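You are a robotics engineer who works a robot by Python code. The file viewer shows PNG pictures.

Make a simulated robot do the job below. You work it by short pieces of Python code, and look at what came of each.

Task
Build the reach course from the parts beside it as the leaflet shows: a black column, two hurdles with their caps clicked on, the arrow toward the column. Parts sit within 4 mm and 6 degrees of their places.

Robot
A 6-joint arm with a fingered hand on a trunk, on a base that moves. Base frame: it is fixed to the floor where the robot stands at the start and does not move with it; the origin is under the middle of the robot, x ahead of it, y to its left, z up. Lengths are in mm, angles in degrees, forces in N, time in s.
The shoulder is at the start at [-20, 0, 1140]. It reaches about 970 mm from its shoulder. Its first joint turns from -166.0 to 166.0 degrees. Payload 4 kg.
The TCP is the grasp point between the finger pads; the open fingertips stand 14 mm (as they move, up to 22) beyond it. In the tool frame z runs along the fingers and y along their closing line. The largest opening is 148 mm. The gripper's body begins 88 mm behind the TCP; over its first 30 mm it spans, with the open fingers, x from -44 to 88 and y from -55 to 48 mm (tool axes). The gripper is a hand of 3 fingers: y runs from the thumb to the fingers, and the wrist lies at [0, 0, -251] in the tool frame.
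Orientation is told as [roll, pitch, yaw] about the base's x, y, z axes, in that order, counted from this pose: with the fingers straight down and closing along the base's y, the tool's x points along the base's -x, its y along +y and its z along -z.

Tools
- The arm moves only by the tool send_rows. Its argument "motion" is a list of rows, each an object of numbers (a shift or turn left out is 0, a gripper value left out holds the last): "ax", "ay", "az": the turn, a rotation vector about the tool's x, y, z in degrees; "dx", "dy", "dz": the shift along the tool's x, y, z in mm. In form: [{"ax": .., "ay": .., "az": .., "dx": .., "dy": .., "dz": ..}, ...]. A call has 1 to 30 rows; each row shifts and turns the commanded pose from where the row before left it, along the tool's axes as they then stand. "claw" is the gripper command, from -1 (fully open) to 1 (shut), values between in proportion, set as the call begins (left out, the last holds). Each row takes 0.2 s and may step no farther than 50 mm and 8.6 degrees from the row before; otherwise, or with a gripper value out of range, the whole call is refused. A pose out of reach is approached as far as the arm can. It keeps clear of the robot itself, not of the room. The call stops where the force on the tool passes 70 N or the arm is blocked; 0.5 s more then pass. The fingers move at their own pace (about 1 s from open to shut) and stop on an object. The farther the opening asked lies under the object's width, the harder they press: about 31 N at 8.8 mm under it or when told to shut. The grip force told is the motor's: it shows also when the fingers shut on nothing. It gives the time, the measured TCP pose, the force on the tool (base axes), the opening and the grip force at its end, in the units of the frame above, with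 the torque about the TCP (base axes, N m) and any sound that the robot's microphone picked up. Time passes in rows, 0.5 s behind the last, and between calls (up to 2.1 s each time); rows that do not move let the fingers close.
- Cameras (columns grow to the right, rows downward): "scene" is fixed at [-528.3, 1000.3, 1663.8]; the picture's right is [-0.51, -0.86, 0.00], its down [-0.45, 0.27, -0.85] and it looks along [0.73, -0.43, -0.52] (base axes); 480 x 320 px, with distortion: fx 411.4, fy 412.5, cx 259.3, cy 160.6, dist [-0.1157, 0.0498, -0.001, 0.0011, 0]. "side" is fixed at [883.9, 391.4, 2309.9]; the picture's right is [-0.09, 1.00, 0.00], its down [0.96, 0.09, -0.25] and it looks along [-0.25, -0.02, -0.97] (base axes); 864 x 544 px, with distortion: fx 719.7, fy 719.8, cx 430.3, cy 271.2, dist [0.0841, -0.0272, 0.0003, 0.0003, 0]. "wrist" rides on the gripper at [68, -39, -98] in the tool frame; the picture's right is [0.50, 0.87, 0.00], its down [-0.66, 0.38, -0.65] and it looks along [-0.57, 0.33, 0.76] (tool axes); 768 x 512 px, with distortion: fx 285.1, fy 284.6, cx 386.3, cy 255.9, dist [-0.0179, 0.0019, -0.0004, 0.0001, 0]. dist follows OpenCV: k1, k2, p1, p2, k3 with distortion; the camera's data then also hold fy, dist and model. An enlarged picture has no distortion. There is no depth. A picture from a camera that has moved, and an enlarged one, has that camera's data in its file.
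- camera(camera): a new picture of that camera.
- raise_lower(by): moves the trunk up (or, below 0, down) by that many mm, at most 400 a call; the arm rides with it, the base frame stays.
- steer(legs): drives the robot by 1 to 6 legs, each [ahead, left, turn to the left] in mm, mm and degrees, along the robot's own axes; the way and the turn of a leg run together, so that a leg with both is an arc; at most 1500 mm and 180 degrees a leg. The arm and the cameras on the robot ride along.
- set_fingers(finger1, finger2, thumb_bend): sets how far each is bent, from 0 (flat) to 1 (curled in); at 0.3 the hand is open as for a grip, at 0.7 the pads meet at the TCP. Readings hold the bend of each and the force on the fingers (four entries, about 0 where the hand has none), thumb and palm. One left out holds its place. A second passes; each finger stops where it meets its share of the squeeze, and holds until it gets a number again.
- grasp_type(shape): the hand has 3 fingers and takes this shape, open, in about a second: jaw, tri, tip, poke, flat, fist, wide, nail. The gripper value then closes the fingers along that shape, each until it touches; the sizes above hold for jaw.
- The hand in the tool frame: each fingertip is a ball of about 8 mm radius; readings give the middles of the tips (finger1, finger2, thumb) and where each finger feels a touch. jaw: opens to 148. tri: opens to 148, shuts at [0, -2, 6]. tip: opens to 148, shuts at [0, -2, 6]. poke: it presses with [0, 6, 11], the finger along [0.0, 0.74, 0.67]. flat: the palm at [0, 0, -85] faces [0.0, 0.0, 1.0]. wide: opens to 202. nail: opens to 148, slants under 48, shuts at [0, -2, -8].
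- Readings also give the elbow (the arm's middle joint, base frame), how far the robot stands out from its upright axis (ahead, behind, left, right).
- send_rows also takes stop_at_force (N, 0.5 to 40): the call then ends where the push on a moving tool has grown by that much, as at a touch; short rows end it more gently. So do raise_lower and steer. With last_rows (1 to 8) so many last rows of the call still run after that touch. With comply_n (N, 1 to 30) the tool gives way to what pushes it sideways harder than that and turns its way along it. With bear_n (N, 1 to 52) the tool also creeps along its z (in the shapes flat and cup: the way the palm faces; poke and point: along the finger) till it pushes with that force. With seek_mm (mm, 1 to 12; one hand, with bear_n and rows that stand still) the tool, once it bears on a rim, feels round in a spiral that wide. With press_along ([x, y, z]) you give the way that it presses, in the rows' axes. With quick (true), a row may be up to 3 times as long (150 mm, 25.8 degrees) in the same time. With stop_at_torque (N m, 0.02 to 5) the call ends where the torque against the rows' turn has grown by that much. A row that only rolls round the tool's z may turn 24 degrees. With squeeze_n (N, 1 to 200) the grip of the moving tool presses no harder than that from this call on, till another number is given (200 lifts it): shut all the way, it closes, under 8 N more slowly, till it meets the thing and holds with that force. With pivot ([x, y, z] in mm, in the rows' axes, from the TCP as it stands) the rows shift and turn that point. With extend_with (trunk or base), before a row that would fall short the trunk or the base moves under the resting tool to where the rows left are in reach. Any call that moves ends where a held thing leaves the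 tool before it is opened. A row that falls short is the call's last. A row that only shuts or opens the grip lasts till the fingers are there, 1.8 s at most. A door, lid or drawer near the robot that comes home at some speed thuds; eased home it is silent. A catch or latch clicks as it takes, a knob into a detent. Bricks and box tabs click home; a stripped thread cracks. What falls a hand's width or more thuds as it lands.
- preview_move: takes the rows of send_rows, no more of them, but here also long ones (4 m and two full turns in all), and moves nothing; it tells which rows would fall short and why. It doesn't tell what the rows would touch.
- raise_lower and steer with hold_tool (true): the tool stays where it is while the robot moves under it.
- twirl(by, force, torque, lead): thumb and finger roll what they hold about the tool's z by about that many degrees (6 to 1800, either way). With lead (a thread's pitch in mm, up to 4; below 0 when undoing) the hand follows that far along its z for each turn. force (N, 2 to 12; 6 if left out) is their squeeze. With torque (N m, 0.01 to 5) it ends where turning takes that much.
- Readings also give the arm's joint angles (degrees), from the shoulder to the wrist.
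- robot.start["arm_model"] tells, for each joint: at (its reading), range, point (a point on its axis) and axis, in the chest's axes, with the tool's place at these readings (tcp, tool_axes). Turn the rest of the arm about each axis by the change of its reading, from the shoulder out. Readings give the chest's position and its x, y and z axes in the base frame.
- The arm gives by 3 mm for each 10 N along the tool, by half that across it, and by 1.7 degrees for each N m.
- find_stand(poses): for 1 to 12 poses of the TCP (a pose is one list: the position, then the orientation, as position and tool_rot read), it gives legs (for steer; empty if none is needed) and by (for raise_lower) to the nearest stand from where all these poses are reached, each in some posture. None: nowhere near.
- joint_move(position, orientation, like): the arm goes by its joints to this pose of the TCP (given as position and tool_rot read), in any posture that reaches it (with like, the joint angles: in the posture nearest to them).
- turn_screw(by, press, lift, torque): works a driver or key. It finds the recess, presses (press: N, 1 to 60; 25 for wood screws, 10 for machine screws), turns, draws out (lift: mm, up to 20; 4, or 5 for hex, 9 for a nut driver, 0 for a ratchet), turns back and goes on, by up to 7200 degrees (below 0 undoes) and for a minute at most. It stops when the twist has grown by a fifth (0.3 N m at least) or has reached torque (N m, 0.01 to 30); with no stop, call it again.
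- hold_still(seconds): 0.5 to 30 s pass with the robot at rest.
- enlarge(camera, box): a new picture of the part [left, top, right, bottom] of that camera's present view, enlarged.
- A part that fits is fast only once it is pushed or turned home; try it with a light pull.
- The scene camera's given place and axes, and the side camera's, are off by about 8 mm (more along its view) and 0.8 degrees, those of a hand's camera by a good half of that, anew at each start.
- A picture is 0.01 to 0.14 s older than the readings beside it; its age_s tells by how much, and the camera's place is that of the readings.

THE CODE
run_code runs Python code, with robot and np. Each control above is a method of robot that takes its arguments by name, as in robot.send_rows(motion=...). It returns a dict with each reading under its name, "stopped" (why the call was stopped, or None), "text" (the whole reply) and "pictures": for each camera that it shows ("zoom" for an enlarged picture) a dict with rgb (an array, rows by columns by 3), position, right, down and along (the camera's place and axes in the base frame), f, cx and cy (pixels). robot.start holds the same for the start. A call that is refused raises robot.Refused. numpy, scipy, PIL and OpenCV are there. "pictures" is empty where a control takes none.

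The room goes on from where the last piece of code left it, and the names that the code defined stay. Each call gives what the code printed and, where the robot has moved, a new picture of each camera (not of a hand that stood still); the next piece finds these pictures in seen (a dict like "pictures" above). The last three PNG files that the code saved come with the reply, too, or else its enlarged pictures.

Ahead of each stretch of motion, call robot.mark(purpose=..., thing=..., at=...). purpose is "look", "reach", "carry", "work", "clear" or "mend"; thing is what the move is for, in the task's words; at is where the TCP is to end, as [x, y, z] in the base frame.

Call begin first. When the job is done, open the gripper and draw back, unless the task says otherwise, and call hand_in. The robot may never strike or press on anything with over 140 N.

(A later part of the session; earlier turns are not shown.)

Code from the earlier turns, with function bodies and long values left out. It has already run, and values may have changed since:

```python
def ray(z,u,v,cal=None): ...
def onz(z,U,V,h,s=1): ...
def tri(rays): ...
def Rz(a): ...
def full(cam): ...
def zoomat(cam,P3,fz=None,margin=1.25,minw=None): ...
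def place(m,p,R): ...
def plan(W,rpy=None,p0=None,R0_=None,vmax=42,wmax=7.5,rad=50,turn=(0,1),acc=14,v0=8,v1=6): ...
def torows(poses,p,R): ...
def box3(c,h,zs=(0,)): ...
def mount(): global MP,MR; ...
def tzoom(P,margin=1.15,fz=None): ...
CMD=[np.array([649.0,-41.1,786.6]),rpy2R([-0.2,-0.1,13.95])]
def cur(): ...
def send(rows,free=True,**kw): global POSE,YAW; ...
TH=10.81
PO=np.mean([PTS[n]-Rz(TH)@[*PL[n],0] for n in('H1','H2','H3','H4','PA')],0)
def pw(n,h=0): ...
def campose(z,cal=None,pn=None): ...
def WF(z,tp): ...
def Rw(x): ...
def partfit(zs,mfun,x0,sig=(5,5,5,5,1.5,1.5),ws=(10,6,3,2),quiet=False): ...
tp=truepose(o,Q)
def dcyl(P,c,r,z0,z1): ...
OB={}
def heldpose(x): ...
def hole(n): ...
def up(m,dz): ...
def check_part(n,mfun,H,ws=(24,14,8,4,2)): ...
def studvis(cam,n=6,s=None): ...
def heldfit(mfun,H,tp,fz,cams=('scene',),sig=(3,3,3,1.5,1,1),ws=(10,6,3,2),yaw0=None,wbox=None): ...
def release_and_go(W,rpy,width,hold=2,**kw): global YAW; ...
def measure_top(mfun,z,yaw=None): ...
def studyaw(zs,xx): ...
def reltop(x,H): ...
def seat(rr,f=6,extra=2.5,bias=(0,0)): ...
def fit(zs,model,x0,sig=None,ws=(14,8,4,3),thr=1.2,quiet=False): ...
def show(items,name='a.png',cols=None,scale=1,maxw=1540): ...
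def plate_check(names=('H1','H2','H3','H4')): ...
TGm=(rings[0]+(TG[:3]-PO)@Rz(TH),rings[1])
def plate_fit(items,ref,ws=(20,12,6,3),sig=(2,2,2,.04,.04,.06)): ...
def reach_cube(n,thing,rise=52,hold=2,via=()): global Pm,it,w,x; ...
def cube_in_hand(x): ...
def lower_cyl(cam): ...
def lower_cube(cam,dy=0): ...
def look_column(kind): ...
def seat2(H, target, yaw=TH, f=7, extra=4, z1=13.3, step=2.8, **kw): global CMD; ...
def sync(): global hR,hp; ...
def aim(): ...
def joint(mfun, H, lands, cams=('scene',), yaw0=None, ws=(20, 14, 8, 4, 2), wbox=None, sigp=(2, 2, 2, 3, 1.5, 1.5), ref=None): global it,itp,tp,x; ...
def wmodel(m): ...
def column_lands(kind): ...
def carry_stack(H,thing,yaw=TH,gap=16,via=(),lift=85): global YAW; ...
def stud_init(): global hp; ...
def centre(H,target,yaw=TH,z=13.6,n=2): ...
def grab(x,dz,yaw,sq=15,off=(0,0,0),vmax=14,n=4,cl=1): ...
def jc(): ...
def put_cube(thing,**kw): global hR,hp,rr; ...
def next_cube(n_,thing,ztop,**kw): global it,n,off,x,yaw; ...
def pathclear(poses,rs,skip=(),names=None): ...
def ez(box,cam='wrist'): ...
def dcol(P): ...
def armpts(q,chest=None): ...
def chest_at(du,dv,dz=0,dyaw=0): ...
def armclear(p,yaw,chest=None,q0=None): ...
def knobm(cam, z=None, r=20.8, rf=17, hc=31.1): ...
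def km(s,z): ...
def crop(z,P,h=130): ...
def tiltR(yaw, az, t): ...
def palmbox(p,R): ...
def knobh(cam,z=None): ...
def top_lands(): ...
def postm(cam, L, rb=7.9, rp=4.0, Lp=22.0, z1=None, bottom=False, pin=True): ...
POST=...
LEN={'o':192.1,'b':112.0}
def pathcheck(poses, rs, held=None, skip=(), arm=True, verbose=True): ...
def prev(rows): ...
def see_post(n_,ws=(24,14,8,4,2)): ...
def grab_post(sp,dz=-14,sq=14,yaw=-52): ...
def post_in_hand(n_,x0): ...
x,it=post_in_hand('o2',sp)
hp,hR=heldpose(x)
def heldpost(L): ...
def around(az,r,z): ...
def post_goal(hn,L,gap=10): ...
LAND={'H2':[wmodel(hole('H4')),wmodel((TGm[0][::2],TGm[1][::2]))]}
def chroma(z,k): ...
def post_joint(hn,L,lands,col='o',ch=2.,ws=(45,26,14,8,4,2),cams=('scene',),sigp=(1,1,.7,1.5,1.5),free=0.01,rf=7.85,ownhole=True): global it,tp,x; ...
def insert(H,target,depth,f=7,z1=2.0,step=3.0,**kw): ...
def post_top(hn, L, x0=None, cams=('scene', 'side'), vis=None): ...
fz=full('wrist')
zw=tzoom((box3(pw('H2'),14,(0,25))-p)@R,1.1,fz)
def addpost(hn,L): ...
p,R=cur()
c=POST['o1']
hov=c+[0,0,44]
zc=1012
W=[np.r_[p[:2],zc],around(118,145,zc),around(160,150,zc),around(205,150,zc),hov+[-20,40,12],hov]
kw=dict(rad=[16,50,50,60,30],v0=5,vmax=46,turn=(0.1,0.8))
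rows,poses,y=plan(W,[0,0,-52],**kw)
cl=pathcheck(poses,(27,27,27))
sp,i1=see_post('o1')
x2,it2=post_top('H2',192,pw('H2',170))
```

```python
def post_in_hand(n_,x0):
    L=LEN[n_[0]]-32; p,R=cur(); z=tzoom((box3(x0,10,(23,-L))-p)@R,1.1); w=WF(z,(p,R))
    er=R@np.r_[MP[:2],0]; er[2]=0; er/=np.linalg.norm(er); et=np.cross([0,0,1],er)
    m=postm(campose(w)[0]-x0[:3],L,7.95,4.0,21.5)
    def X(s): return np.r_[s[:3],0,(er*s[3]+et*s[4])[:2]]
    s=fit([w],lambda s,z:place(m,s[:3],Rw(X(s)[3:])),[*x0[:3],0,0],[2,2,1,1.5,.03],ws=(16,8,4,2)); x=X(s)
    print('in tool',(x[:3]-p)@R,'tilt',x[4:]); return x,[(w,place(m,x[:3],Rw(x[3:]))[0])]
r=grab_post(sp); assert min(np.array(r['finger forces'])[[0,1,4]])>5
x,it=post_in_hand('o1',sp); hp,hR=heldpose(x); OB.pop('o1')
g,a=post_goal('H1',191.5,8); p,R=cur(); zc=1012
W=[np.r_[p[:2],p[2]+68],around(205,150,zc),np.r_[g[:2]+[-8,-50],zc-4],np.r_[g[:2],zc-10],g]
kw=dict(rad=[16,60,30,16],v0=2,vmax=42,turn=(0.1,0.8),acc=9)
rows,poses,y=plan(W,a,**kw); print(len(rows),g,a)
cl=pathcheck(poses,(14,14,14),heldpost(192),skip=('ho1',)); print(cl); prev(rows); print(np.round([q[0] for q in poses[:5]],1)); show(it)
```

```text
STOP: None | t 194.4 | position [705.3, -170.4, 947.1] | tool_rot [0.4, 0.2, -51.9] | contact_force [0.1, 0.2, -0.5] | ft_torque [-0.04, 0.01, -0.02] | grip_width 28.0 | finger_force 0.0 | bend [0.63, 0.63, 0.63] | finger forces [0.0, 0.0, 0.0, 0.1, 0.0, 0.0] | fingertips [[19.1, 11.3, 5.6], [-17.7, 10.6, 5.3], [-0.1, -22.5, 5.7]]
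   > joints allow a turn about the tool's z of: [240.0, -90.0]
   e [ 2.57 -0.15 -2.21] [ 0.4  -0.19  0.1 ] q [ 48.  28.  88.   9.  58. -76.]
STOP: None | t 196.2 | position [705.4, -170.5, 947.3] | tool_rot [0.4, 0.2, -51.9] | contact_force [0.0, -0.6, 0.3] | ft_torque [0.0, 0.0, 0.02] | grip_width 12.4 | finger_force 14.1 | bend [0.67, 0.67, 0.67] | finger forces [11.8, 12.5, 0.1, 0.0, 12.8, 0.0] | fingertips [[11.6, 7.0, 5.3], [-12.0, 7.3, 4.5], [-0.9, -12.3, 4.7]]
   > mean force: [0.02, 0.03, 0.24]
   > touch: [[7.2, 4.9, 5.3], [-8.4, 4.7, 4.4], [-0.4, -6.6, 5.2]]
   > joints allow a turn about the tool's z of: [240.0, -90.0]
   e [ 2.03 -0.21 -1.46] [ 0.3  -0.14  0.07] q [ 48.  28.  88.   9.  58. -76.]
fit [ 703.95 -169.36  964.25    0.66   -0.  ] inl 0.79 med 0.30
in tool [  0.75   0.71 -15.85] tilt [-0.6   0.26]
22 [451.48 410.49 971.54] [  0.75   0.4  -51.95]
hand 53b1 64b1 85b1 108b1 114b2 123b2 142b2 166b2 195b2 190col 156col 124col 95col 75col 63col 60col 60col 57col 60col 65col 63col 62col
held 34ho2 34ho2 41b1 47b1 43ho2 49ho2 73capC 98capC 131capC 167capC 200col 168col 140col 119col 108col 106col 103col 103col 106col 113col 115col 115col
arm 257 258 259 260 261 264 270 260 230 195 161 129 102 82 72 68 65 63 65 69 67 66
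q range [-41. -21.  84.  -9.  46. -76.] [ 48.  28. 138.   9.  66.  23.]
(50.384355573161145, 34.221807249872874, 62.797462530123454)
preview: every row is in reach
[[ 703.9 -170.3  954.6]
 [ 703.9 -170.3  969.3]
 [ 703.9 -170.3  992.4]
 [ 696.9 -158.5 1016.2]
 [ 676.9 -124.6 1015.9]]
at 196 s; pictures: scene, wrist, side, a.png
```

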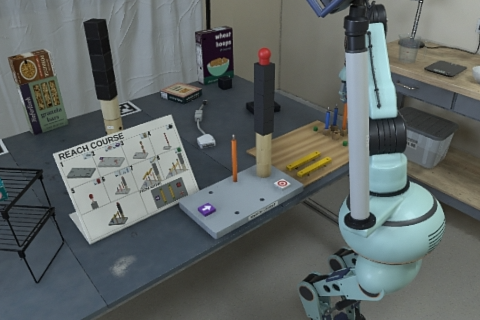

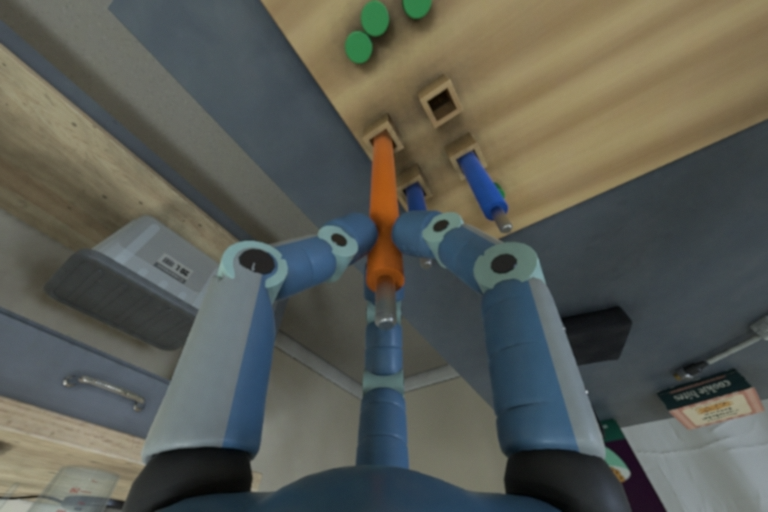

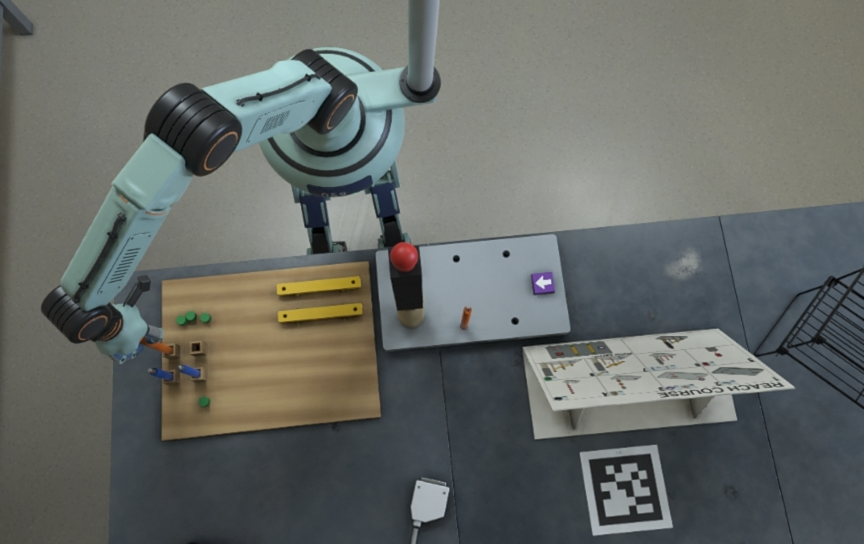

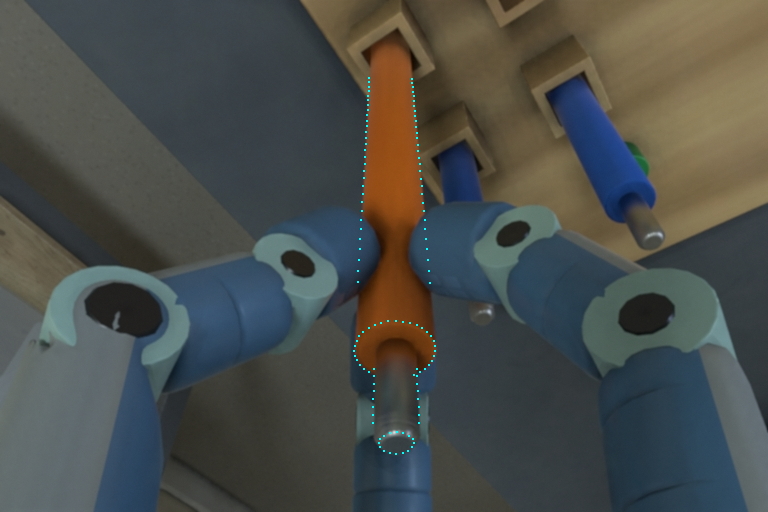

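```python
CMD[0]=CMD[0]+[0.8,0,-2.8]; p,R=cur(); W[0]=np.r_[p[:2],p[2]+68]
rows,poses,y=plan(W,a,**kw)
robot.mark(purpose='carry',thing='second orange post',at=[round(g[0]),round(g[1]),round(g[2]-30)])
r=send(rows)
LAND['H1']=[wmodel(hole('H3')),wmodel((TGm[0][::2],TGm[1][::2])),wmodel(hole('H4'))]
rr=post_joint('H1',191.2,LAND['H1'],free=0.05,rf=8.0)
show([it[1],it[2],it[3],it[5],it[6],it[7]])
```

```text
STOP: None | t 201.0 | position [452.2, 412.6, 975.0] | tool_rot [0.4, 0.3, -52.0] | contact_force [1.5, 0.4, -0.2] | ft_torque [0.0, 0.02, -0.01] | grip_width 12.6 | finger_force 13.9 | bend [0.68, 0.67, 0.67] | finger forces [11.7, 13.1, 0.0, 0.1, 11.0, 0.0] | fingertips [[11.6, 7.0, 5.3], [-12.0, 7.3, 4.5], [-0.9, -12.3, 4.7]]
   > touch: [[6.4, 4.8, 4.9], [-9.2, 5.3, 5.4], [-0.1, -6.7, 4.7]]
   > joints allow a turn about the tool's z of: [150.0, -190.0]
   e [0.72 2.11 3.46] [-0.3   0.21 -0.04] q [-41.   0. 125.  -9.  47.  23.]
s [-2.36 -0.07 -2.38 -0.15 -0.04 -0.19 -0.85  0.87  0.8  -0.14 -0.48 -0.04 -0.01] inl 0.88 med 0.29
true tcp [449.84 412.53 972.62] [  0.34   0.16 -52.19] in tool [ -0.1    1.59 -15.05]
bottom rel (u,v,z) [ 0.31 -0.49  8.62] yaw -11.04880497220647 tilt [-0.74 -0.23]
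at 201 s; pictures: scene, wrist, side, a.png
```

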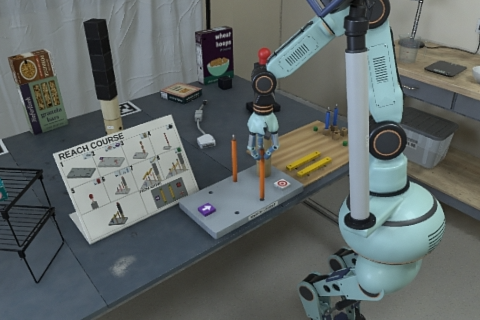

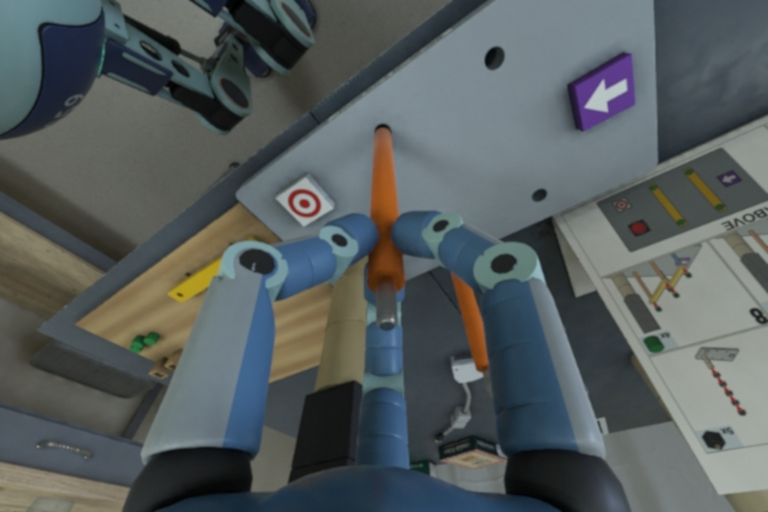

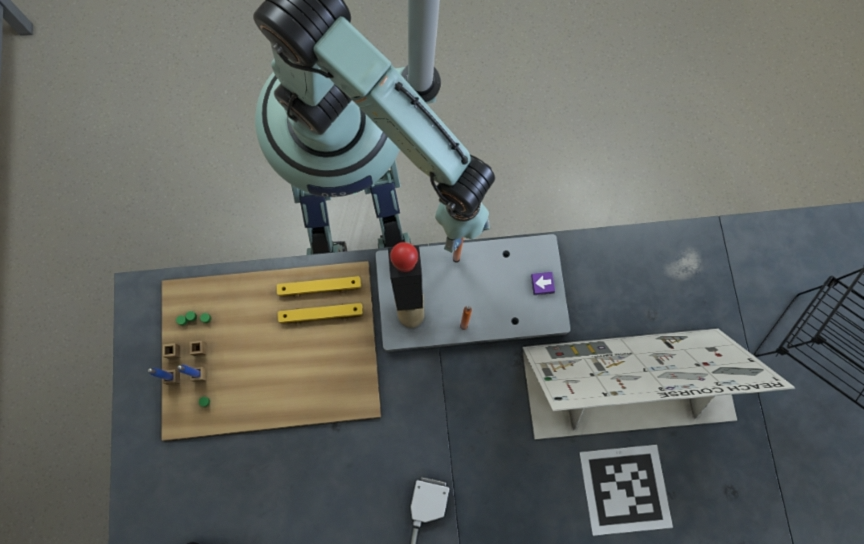

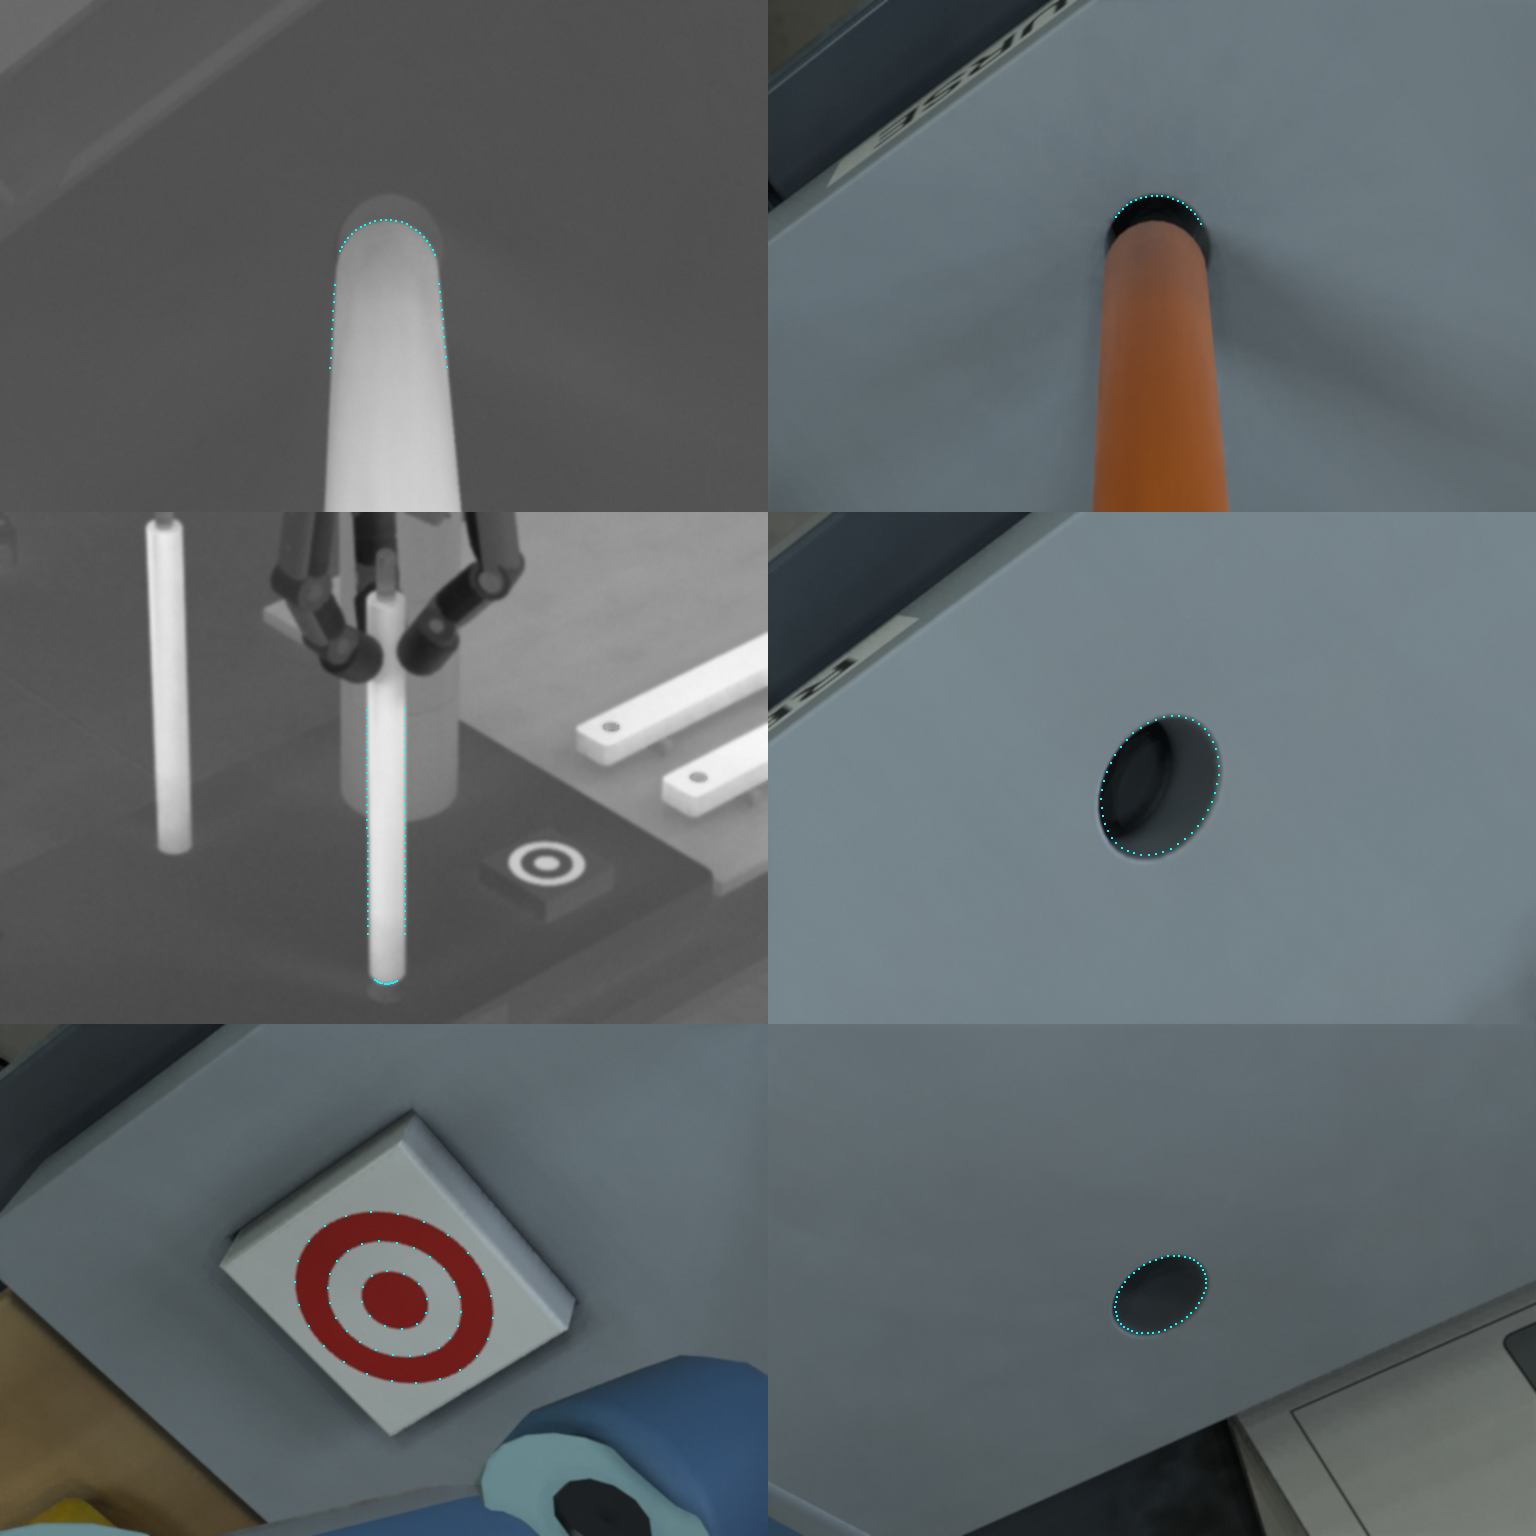

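```python
r=insert(191.5,pw('H1'),23.5)
def held_top(hn,L):
    # shoulder height of the still held post, from the scene camera (place taken from the hand)
    p,R=cur(); c=np.r_[pw(hn)[:2],(p+R@hp)[2]]; vis=L-25; z=zoomat('scene',box3(c,12,(26,-vis)),margin=1.1)
    xx,it=partfit([z],lambda cam,z=None:postm(cam,vis,7.95,4.0,21.5),[*c,0,0,0],(.7,.7,5,.01,.3,.3),(10,6,3,2))
    print('shoulder rel hole (u,v,z)',(xx[:3]-pw(hn))@Rz(TH)); return xx,it
xx,it2=held_top('H1',192); p,R=cur()
show(it2+[(tzoom((box3(pw('H1'),14,(0,25))-p)@R,1.1),None)])
```

```text
STOP: None | t 203.5 | position [452.8, 409.0, 943.3] | tool_rot [1.0, 1.1, -51.9] | contact_force [0.1, -0.1, 6.3] | ft_torque [-0.01, 0.01, -0.01] | grip_width 12.6 | finger_force 14.0 | bend [0.68, 0.67, 0.67] | finger forces [13.3, 14.1, 0.0, 0.1, 12.4, 0.0] | fingertips [[11.6, 7.0, 5.3], [-12.0, 7.3, 4.5], [-0.3, -10.8, 4.9]]
   > touch: [[6.2, 4.7, 5.2], [-7.6, 4.2, 4.5], [-0.2, -6.0, 5.8]]
   > joints allow a turn about the tool's z of: [150.0, -190.0]
   e [ 2.65 -1.69  2.45] [ 0.41 -0.17  0.28] q [-40.   3. 128.  -8.  41.  22.]
fit [451.42 411.02 959.55   0.     0.13   0.03] inl 0.89 med 0.34
shoulder rel hole (u,v,z) [ -0.12  -0.27 171.64]
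at 204 s; pictures: scene, wrist, side, a.png
```

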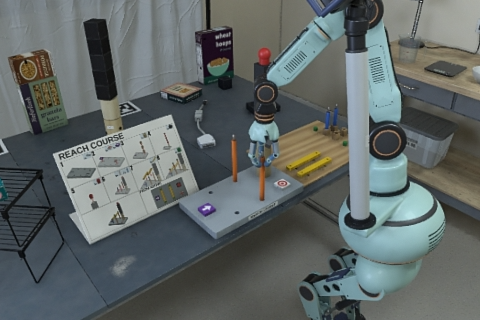

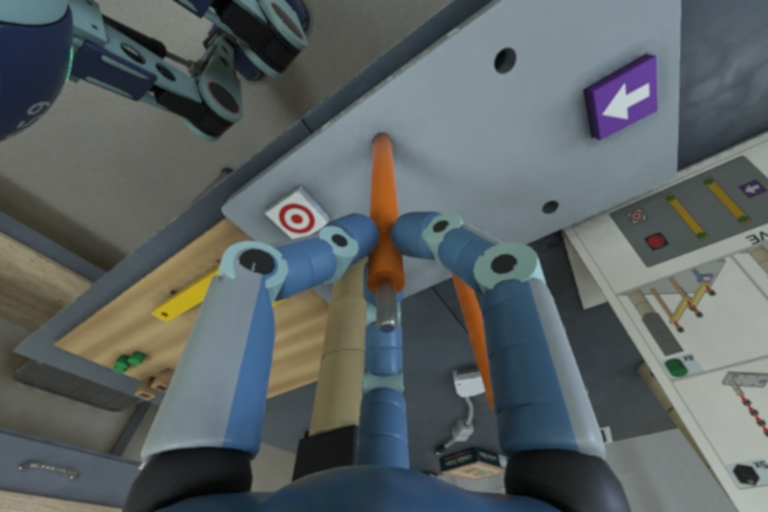

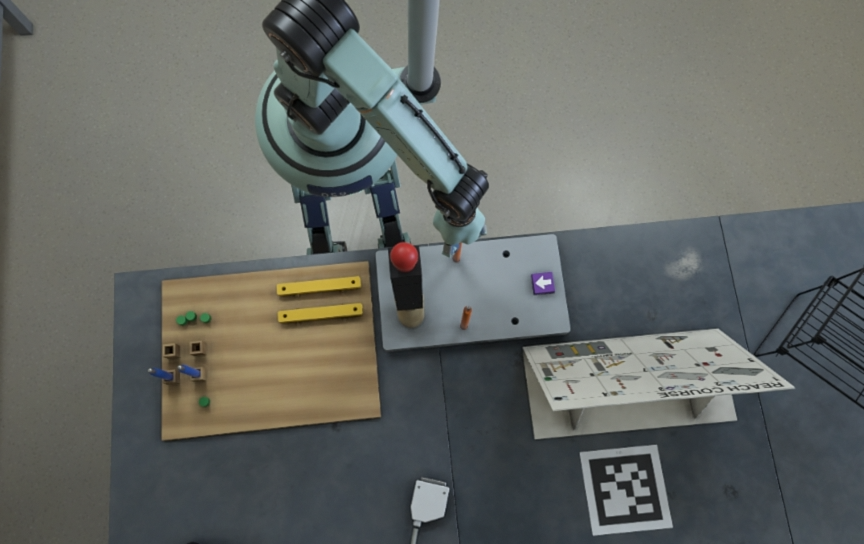

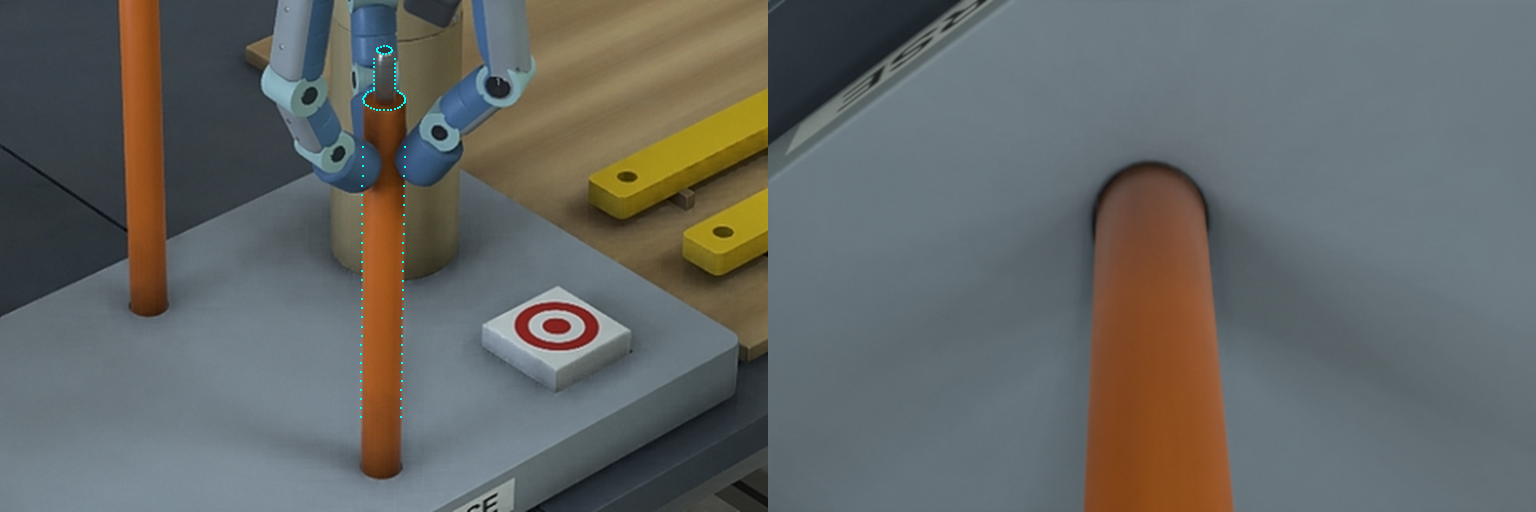

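```python
addpost('H1',192)
fs=full('side'); fc=full('scene')
LA=onz(fs,523,347,768); LB=onz(fs,720,329,768); LC=tri([ray(fs,540,408),ray(fc,171,114)]); print(LA,LB,LC,(np.array([LA,LB,LC])-PO)@Rz(TH))
def dleaf(P):
    e1=(LB-LA)/np.linalg.norm(LB-LA); e2=(LC-LA)-e1*((LC-LA)@e1); h=np.linalg.norm(e2); e2=e2/h; e3=np.cross(e1,e2)
    q=(P-LA)@np.c_[e1,e2,e3]; d=np.c_[abs(q[:,0]-np.linalg.norm(LB-LA)/2)-np.linalg.norm(LB-LA)/2-5,abs(q[:,1]-h/2)-h/2-5,abs(q[:,2])-4]
    return np.linalg.norm(np.maximum(d,0),axis=1)
OB['leaf']=dleaf
p,R=cur(); CMD[0]=pw('H1',170.3)-R@hp+[0,0,-1.2]; p,R=cur(); print(p)
c=POST['b2']; hov=c+[0,0,46]; zc=1012
W=[np.r_[p[:2],zc],around(178,150,zc),around(212,152,zc),hov+[-25,40,30],hov]
kw=dict(rad=[16,40,60,30],v0=5,vmax=46,turn=(0.1,0.8))
rows,poses,y=plan(W,[0,0,-52],**kw); print(len(rows)); cl=pathcheck(poses,(27,27,27)); print(cl); assert prev(rows) and cl[0]>7 and cl[2]>12
robot.mark(purpose='reach',thing='first blue post',at=[round(c[0]),round(c[1]),round(c[2]-14)])
r=release_and_go(W,[0,0,-52],38,2,**kw)
sp,i1=see_post('b2')
x1,it2=post_top('H1',192,pw('H1',170))
show([i1]+it2[:1])
```

```text
[629.3  570.13 768.  ] [551.4  984.74 768.  ] [ 778.19  585.79 1020.34] [[204.45 122.65 -19.91]
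 [205.7  544.52 -19.91]
 [353.64 110.11 232.43]]
[450.16 410.72 941.94]
18
hand 8P1 12P1 19P1 30P1 62P1 62col 60col 68col 84col 110col 144col 177b2 135b2 96b2 60b2 32b2 20b2 20b2
arm 65 66 70 67 68 69 67 73 91 120 154 192 222 241 237 233 232 232
q range [-41. -20.  86.  -9.  42. -67.] [ 39.  30. 138.   7.  56.  23.]
(7.968456052404836, 999, 65.18440764743175)
preview: every row is in reach
20 rows STOP: None | t 209.6 | position [750.1, -106.6, 921.2] | tool_rot [0.3, 0.7, -51.9] | contact_force [0.2, 0.4, 0.8] | ft_torque [0.02, 0.0, -0.04] | grip_width 40.3 | finger_force 0.0 | bend [0.6, 0.6, 0.59] | finger forces [0.0, 0.0, 0.0, 0.1, 0.0, 0.0] | fingertips [[23.3, 14.1, 5.5], [-24.4, 13.9, 5.1], [-0.6, -27.0, 6.0]]
   > joints allow a turn about the tool's z of: [240.0, -100.0]
   e [ 1.67 -0.89 -4.1 ] [0.74 0.2  0.1 ] q [ 40.  31.  86.   8.  57. -67.]
fit [ 748.24 -106.06  879.71    0.3     0.04] inl 0.89 med 0.23
seen-known [-0.19 -0.36  0.41]
fit [451.36 411.43 958.3   -0.     0.01  -0.03] inl 0.93 med 0.31
shoulder rel hole (u,v,z) [ -0.1    0.14 170.39] tilt [ 0.01 -0.03]
at 210 s; pictures: scene, wrist, side, a.png
```

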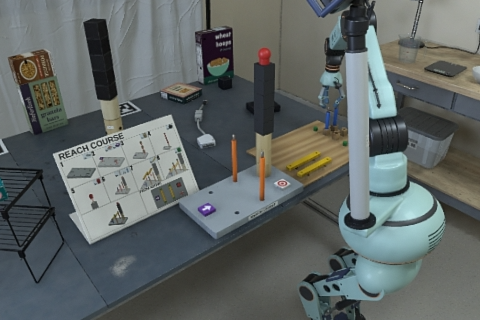

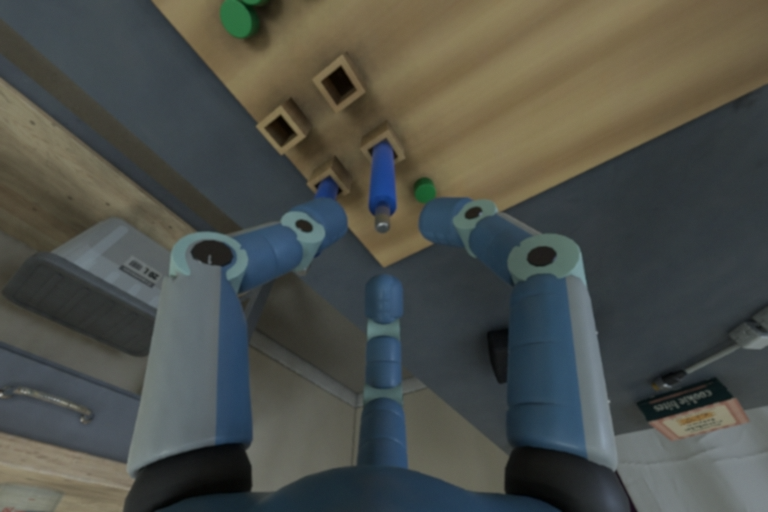

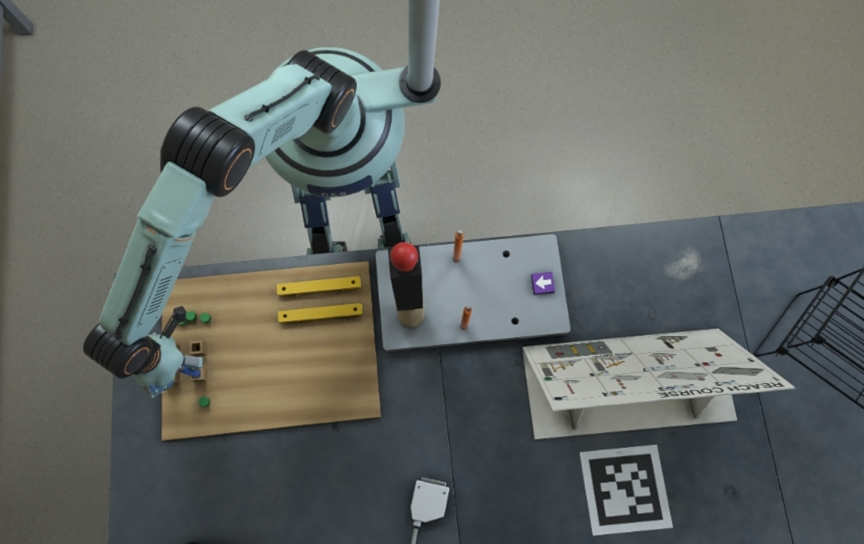

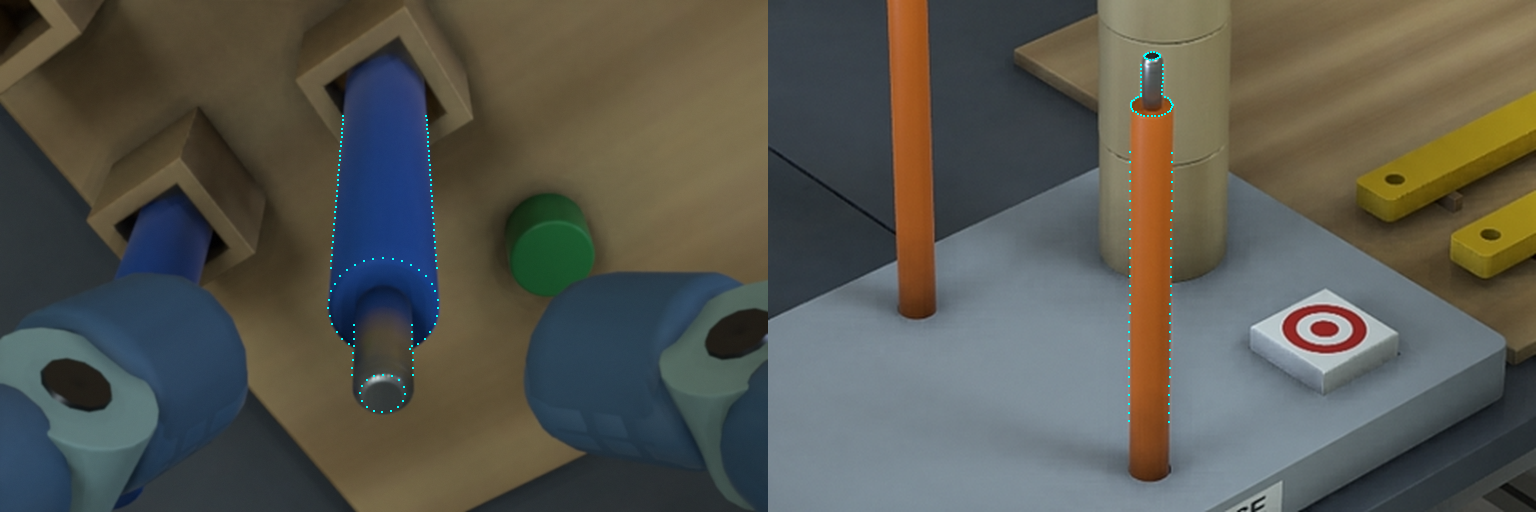

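```python
r=grab_post(sp); assert min(np.array(r['finger forces'])[[0,1,4]])>5
x,it=post_in_hand('b2',sp); hp,hR=heldpose(x); OB.pop('b2')
def PW(u,v,z): return np.r_[(PO+Rz(TH)@[u,v,0])[:2],z]
g,a=post_goal('H4',111.5,8); p,R=cur(); zc=1022
W=[np.r_[p[:2],p[2]+68],around(208,150,zc),around(165,138,zc),PW(70,20,zc),np.r_[g[:2]+[-10,0],zc-25],g]
kw=dict(rad=[16,60,40,40,40],v0=2,vmax=42,turn=(0.1,0.8),acc=9)
rows,poses,y=plan(W,a,**kw); print(len(rows),g,a)
cl=pathcheck(poses,(14,14,14),heldpost(112),skip=('hb2',)); print(cl); prev(rows); print(np.round([q[0] for q in poses[:5]],1)); show(it)
```

```text
STOP: None | t 210.9 | position [749.6, -106.8, 867.0] | tool_rot [0.0, -0.3, -51.9] | contact_force [0.2, 0.4, -0.8] | ft_torque [0.02, -0.04, 0.0] | grip_width 26.4 | finger_force 0.0 | bend [0.64, 0.64, 0.63] | finger forces [0.0, 0.1, 0.0, 0.1, 0.1, 0.0] | fingertips [[15.3, 10.3, 4.8], [-16.6, 9.7, 4.7], [-0.2, -19.1, 4.6]]
   > joints allow a turn about the tool's z of: [240.0, -100.0]
   e [ 1.36 -0.74  1.29] [-0.24 -0.18  0.1 ] q [ 39.  35.  88.   8.  49. -67.]
STOP: None | t 212.3 | position [750.0, -106.8, 867.1] | tool_rot [0.0, -0.3, -51.9] | contact_force [-0.1, 0.0, 0.4] | ft_torque [0.0, -0.01, 0.0] | grip_width 12.6 | finger_force 13.9 | bend [0.67, 0.68, 0.66] | finger forces [12.6, 12.1, 0.0, 0.0, 12.7, 0.0] | fingertips [[11.3, 7.3, 4.4], [-10.9, 6.7, 5.5], [0.8, -13.7, 5.4]]
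   > mean force: [0.19, 0.11, 0.2]
   > touch: [[6.6, 4.8, 5.2], [-7.4, 3.1, 4.3], [0.6, -7.9, 4.7]]
   > joints allow a turn about the tool's z of: [240.0, -100.0]
   e [ 1.42 -0.55  1.07] [-0.18 -0.14  0.07] q [ 39.  35.  88.   8.  49. -67.]
fit [ 749.03 -106.13  880.41    0.3     0.  ] inl 0.62 med 0.32
in tool [  0.11   0.24 -14.11] tilt [-0.28  0.12]
27 [578.11 547.3  893.3 ] [  0.26   0.02 -51.96]
hand 28b1 29b1 33b1 52b1 86b1 122b1 161b1 200ho2 180col 145col 114col 87col 68col 58col 57col 56col 49col 33P1 33P1 49P1 51P2 60P2 78P2 78P2 64P2 55P2 52P2
held 32hb1 32hb1 38b1 50b1 59ho2 85ho2 118ho2 152ho2 185capC 197col 164col 136col 115col 104col 102col 99col 62P1 24P1 20P1 51P1 60P2 71P2 91P2 86leaf 70leaf 59leaf 53leaf
arm 227 228 230 232 235 241 234 215 184 149 118 91 73 66 66 61 58 54 51 61 82 93 94 86 81 76 73
q range [-39. -20.  87.  -8.  48. -67.] [ 39.  35. 137.   8.  61.  19.]
(27.520506022812356, 16.430882782400687, 50.61614701999828)
preview: every row is in reach
[[ 748.9 -106.4  872.6]
 [ 748.9 -106.4  887.6]
 [ 748.9 -106.4  911.3]
 [ 740.1  -95.6  936.8]
 [ 715.1  -65.2  944.3]]
at 212 s; pictures: scene, wrist, side, a.png
```

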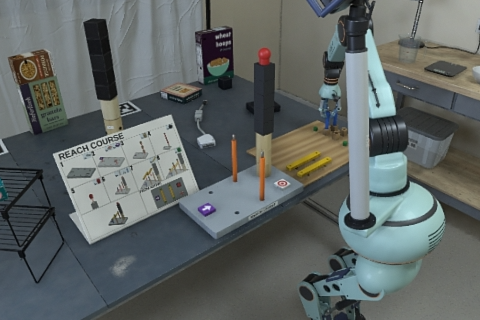

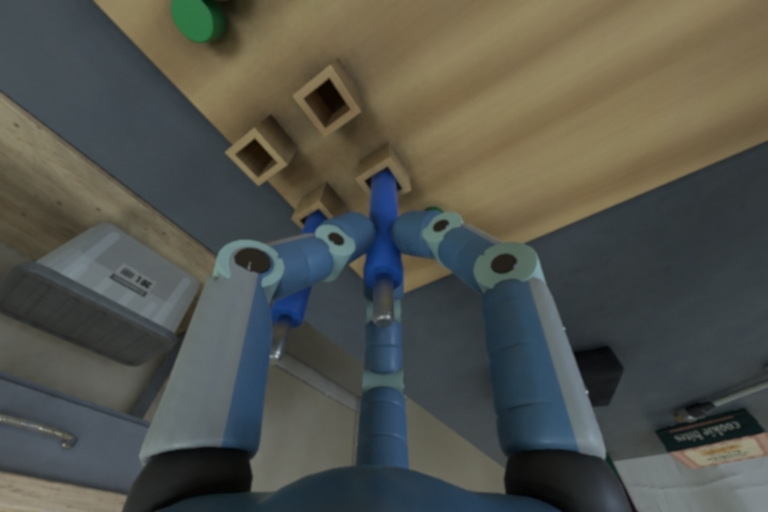

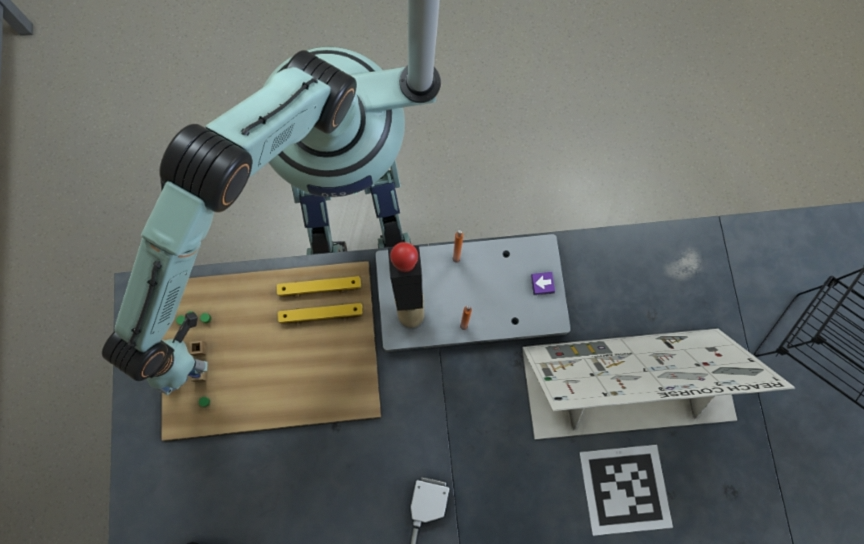

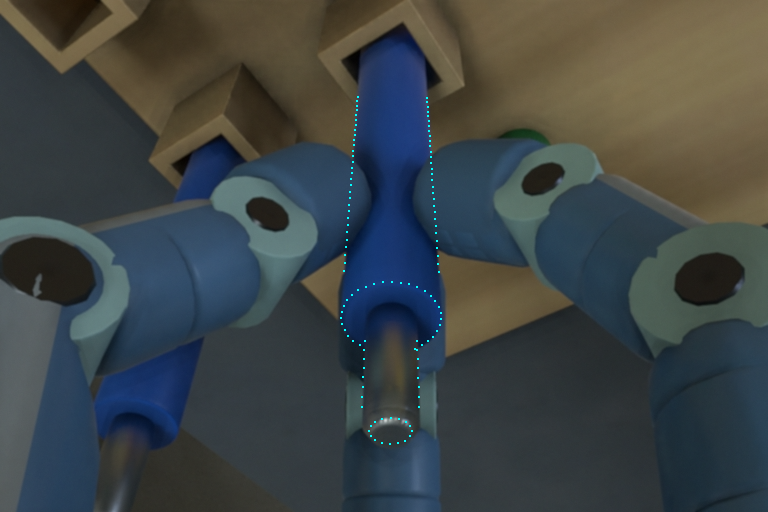

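```python
W=[np.r_[p[:2],p[2]+68],around(208,150,1075),around(160,150,1105),PW(70,40,1085),np.r_[g[:2]+[-6,0],975],g]
kw=dict(rad=[16,60,40,50,40],v0=2,vmax=46,turn=(0.1,0.8),acc=10)
rows,poses,y=plan(W,a,**kw); print(len(rows))
cl=pathcheck(poses,(14,14,14),heldpost(112),skip=('hb2',)); print(cl); assert prev(rows) and min(cl)>24 and len(rows)<=30
robot.mark(purpose='carry',thing='first blue post',at=[round(g[0]),round(g[1]),round(g[2]-30)])
r=send(rows)
LAND['H4']=[wmodel(hole('H3'))]
rr=post_joint('H4',111.2,LAND['H4'],col='b',free=0.05,rf=8.0)
show(it)
```

```text
26
hand 28b1 29b1 35b1 60b1 99b1 141b1 184b1 197col 163col 129col 98col 72col 59col 57col 58col 54col 53col 53col 65col 86col 71P2 72P2 77P2 65P2 56P2 52P2
held 32hb1 32hb1 38b1 54ho2 71ho2 104ho2 142ho2 182ho2 211col 175col 143col 118col 105col 102col 104col 68P1 33P1 26P1 56P1 69P2 72P2 85P2 89leaf 71leaf 59leaf 53leaf
arm 227 228 231 233 237 246 229 203 167 135 109 87 74 72 76 75 77 73 82 101 101 94 87 81 76 73
q range [-41. -24.  87.  -8.  49. -67.] [ 39.  35. 131.   8.  69.  19.]
(27.520506022812356, 23.698489106643702, 70.3863422792369)
preview: every row is in reach
Traceback (most recent call last):
  File "code127", line 5, in <module>
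    cl=pathcheck(poses,(14,14,14),heldpost(112),skip=('hb2',)); print(cl); assert prev(rows) and min(cl)>24 and len(rows)<=30
                                                                                  ^^^^^^^^^^^^^^^^^^^^^^^^^^^^^^^^^^^^^^^^^^^
AssertionError
at 212 s; pictures: scene, wrist, side
```

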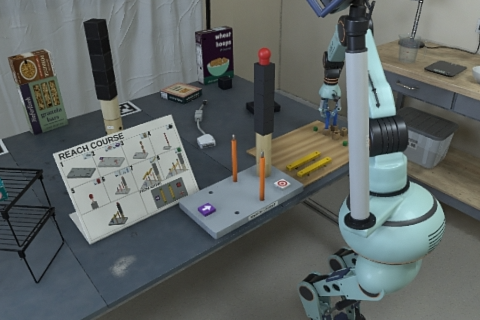

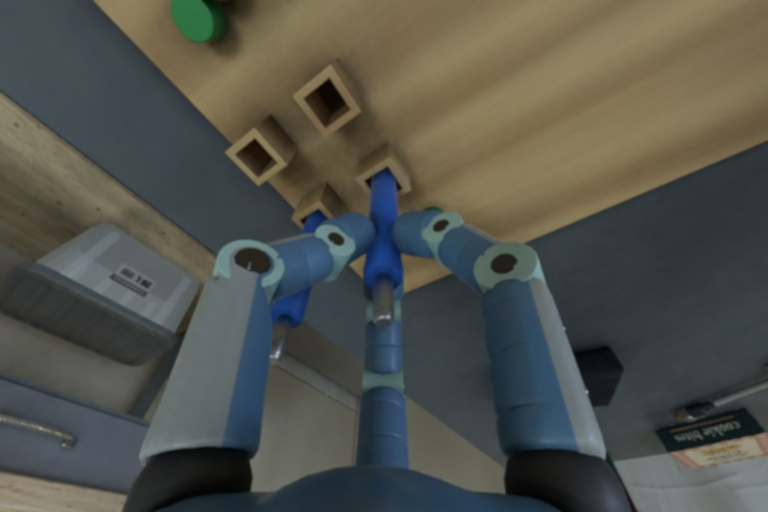

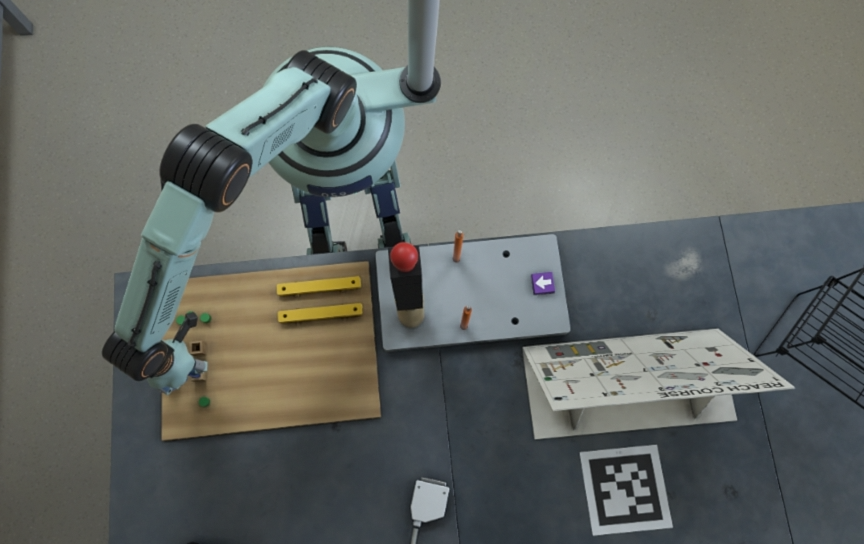

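```python
W=[np.r_[p[:2],p[2]+68],around(208,150,1080),around(160,148,1115),PW(70,40,1095),np.r_[g[:2]+[-6,0],975],g]
rows,poses,y=plan(W,a,**kw); print(len(rows))
cl=pathcheck(poses,(14,14,14),heldpost(112),skip=('hb2',),verbose=False); print(cl); assert prev(rows) and min(cl)>24 and len(rows)<=30
robot.mark(purpose='carry',thing='first blue post',at=[round(g[0]),round(g[1]),round(g[2]-30)])
r=send(rows)
LAND['H4']=[wmodel(hole('H3'))]
rr=post_joint('H4',111.2,LAND['H4'],col='b',free=0.05,rf=8.0)
show(it)
```

```text
26
(27.520506022812356, 31.537735996733318, 70.64850641439713)
preview: every row is in reach
STOP: None | t 217.9 | position [580.2, 547.8, 888.3] | tool_rot [0.0, -0.3, -51.9] | contact_force [0.4, 0.0, -0.3] | ft_torque [0.02, 0.02, -0.02] | grip_width 12.3 | finger_force 14.3 | bend [0.67, 0.68, 0.66] | finger forces [12.4, 11.3, 0.0, 0.0, 13.1, 0.1] | fingertips [[11.1, 5.5, 5.4], [-10.9, 6.7, 5.5], [0.8, -13.7, 5.4]]
   > touch: [[7.4, 2.9, 5.3], [-5.9, 2.9, 4.8], [0.3, -8.7, 5.0]]
   > joints allow a turn about the tool's z of: [150.0, -190.0]
   e [ 2.09  0.5  -5.  ] [-0.41  0.01  0.06] q [-38.  31.  91.  -8.  51.  19.]
s [-2.22  0.52 -0.38 -0.02  0.07 -0.    0.12 -0.16  0.07 -0.17 -0.15  0.1  -0.02] inl 0.81 med 0.17
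true tcp [577.98 548.32 887.92] [ -0.06  -0.27 -51.9 ] in tool [  0.23   0.08 -14.04]
bottom rel (u,v,z) [0.03 0.27 2.75] yaw -10.754051979581131 tilt [-0.44 -0.15]
at 218 s; pictures: scene, wrist, side, a.png
```

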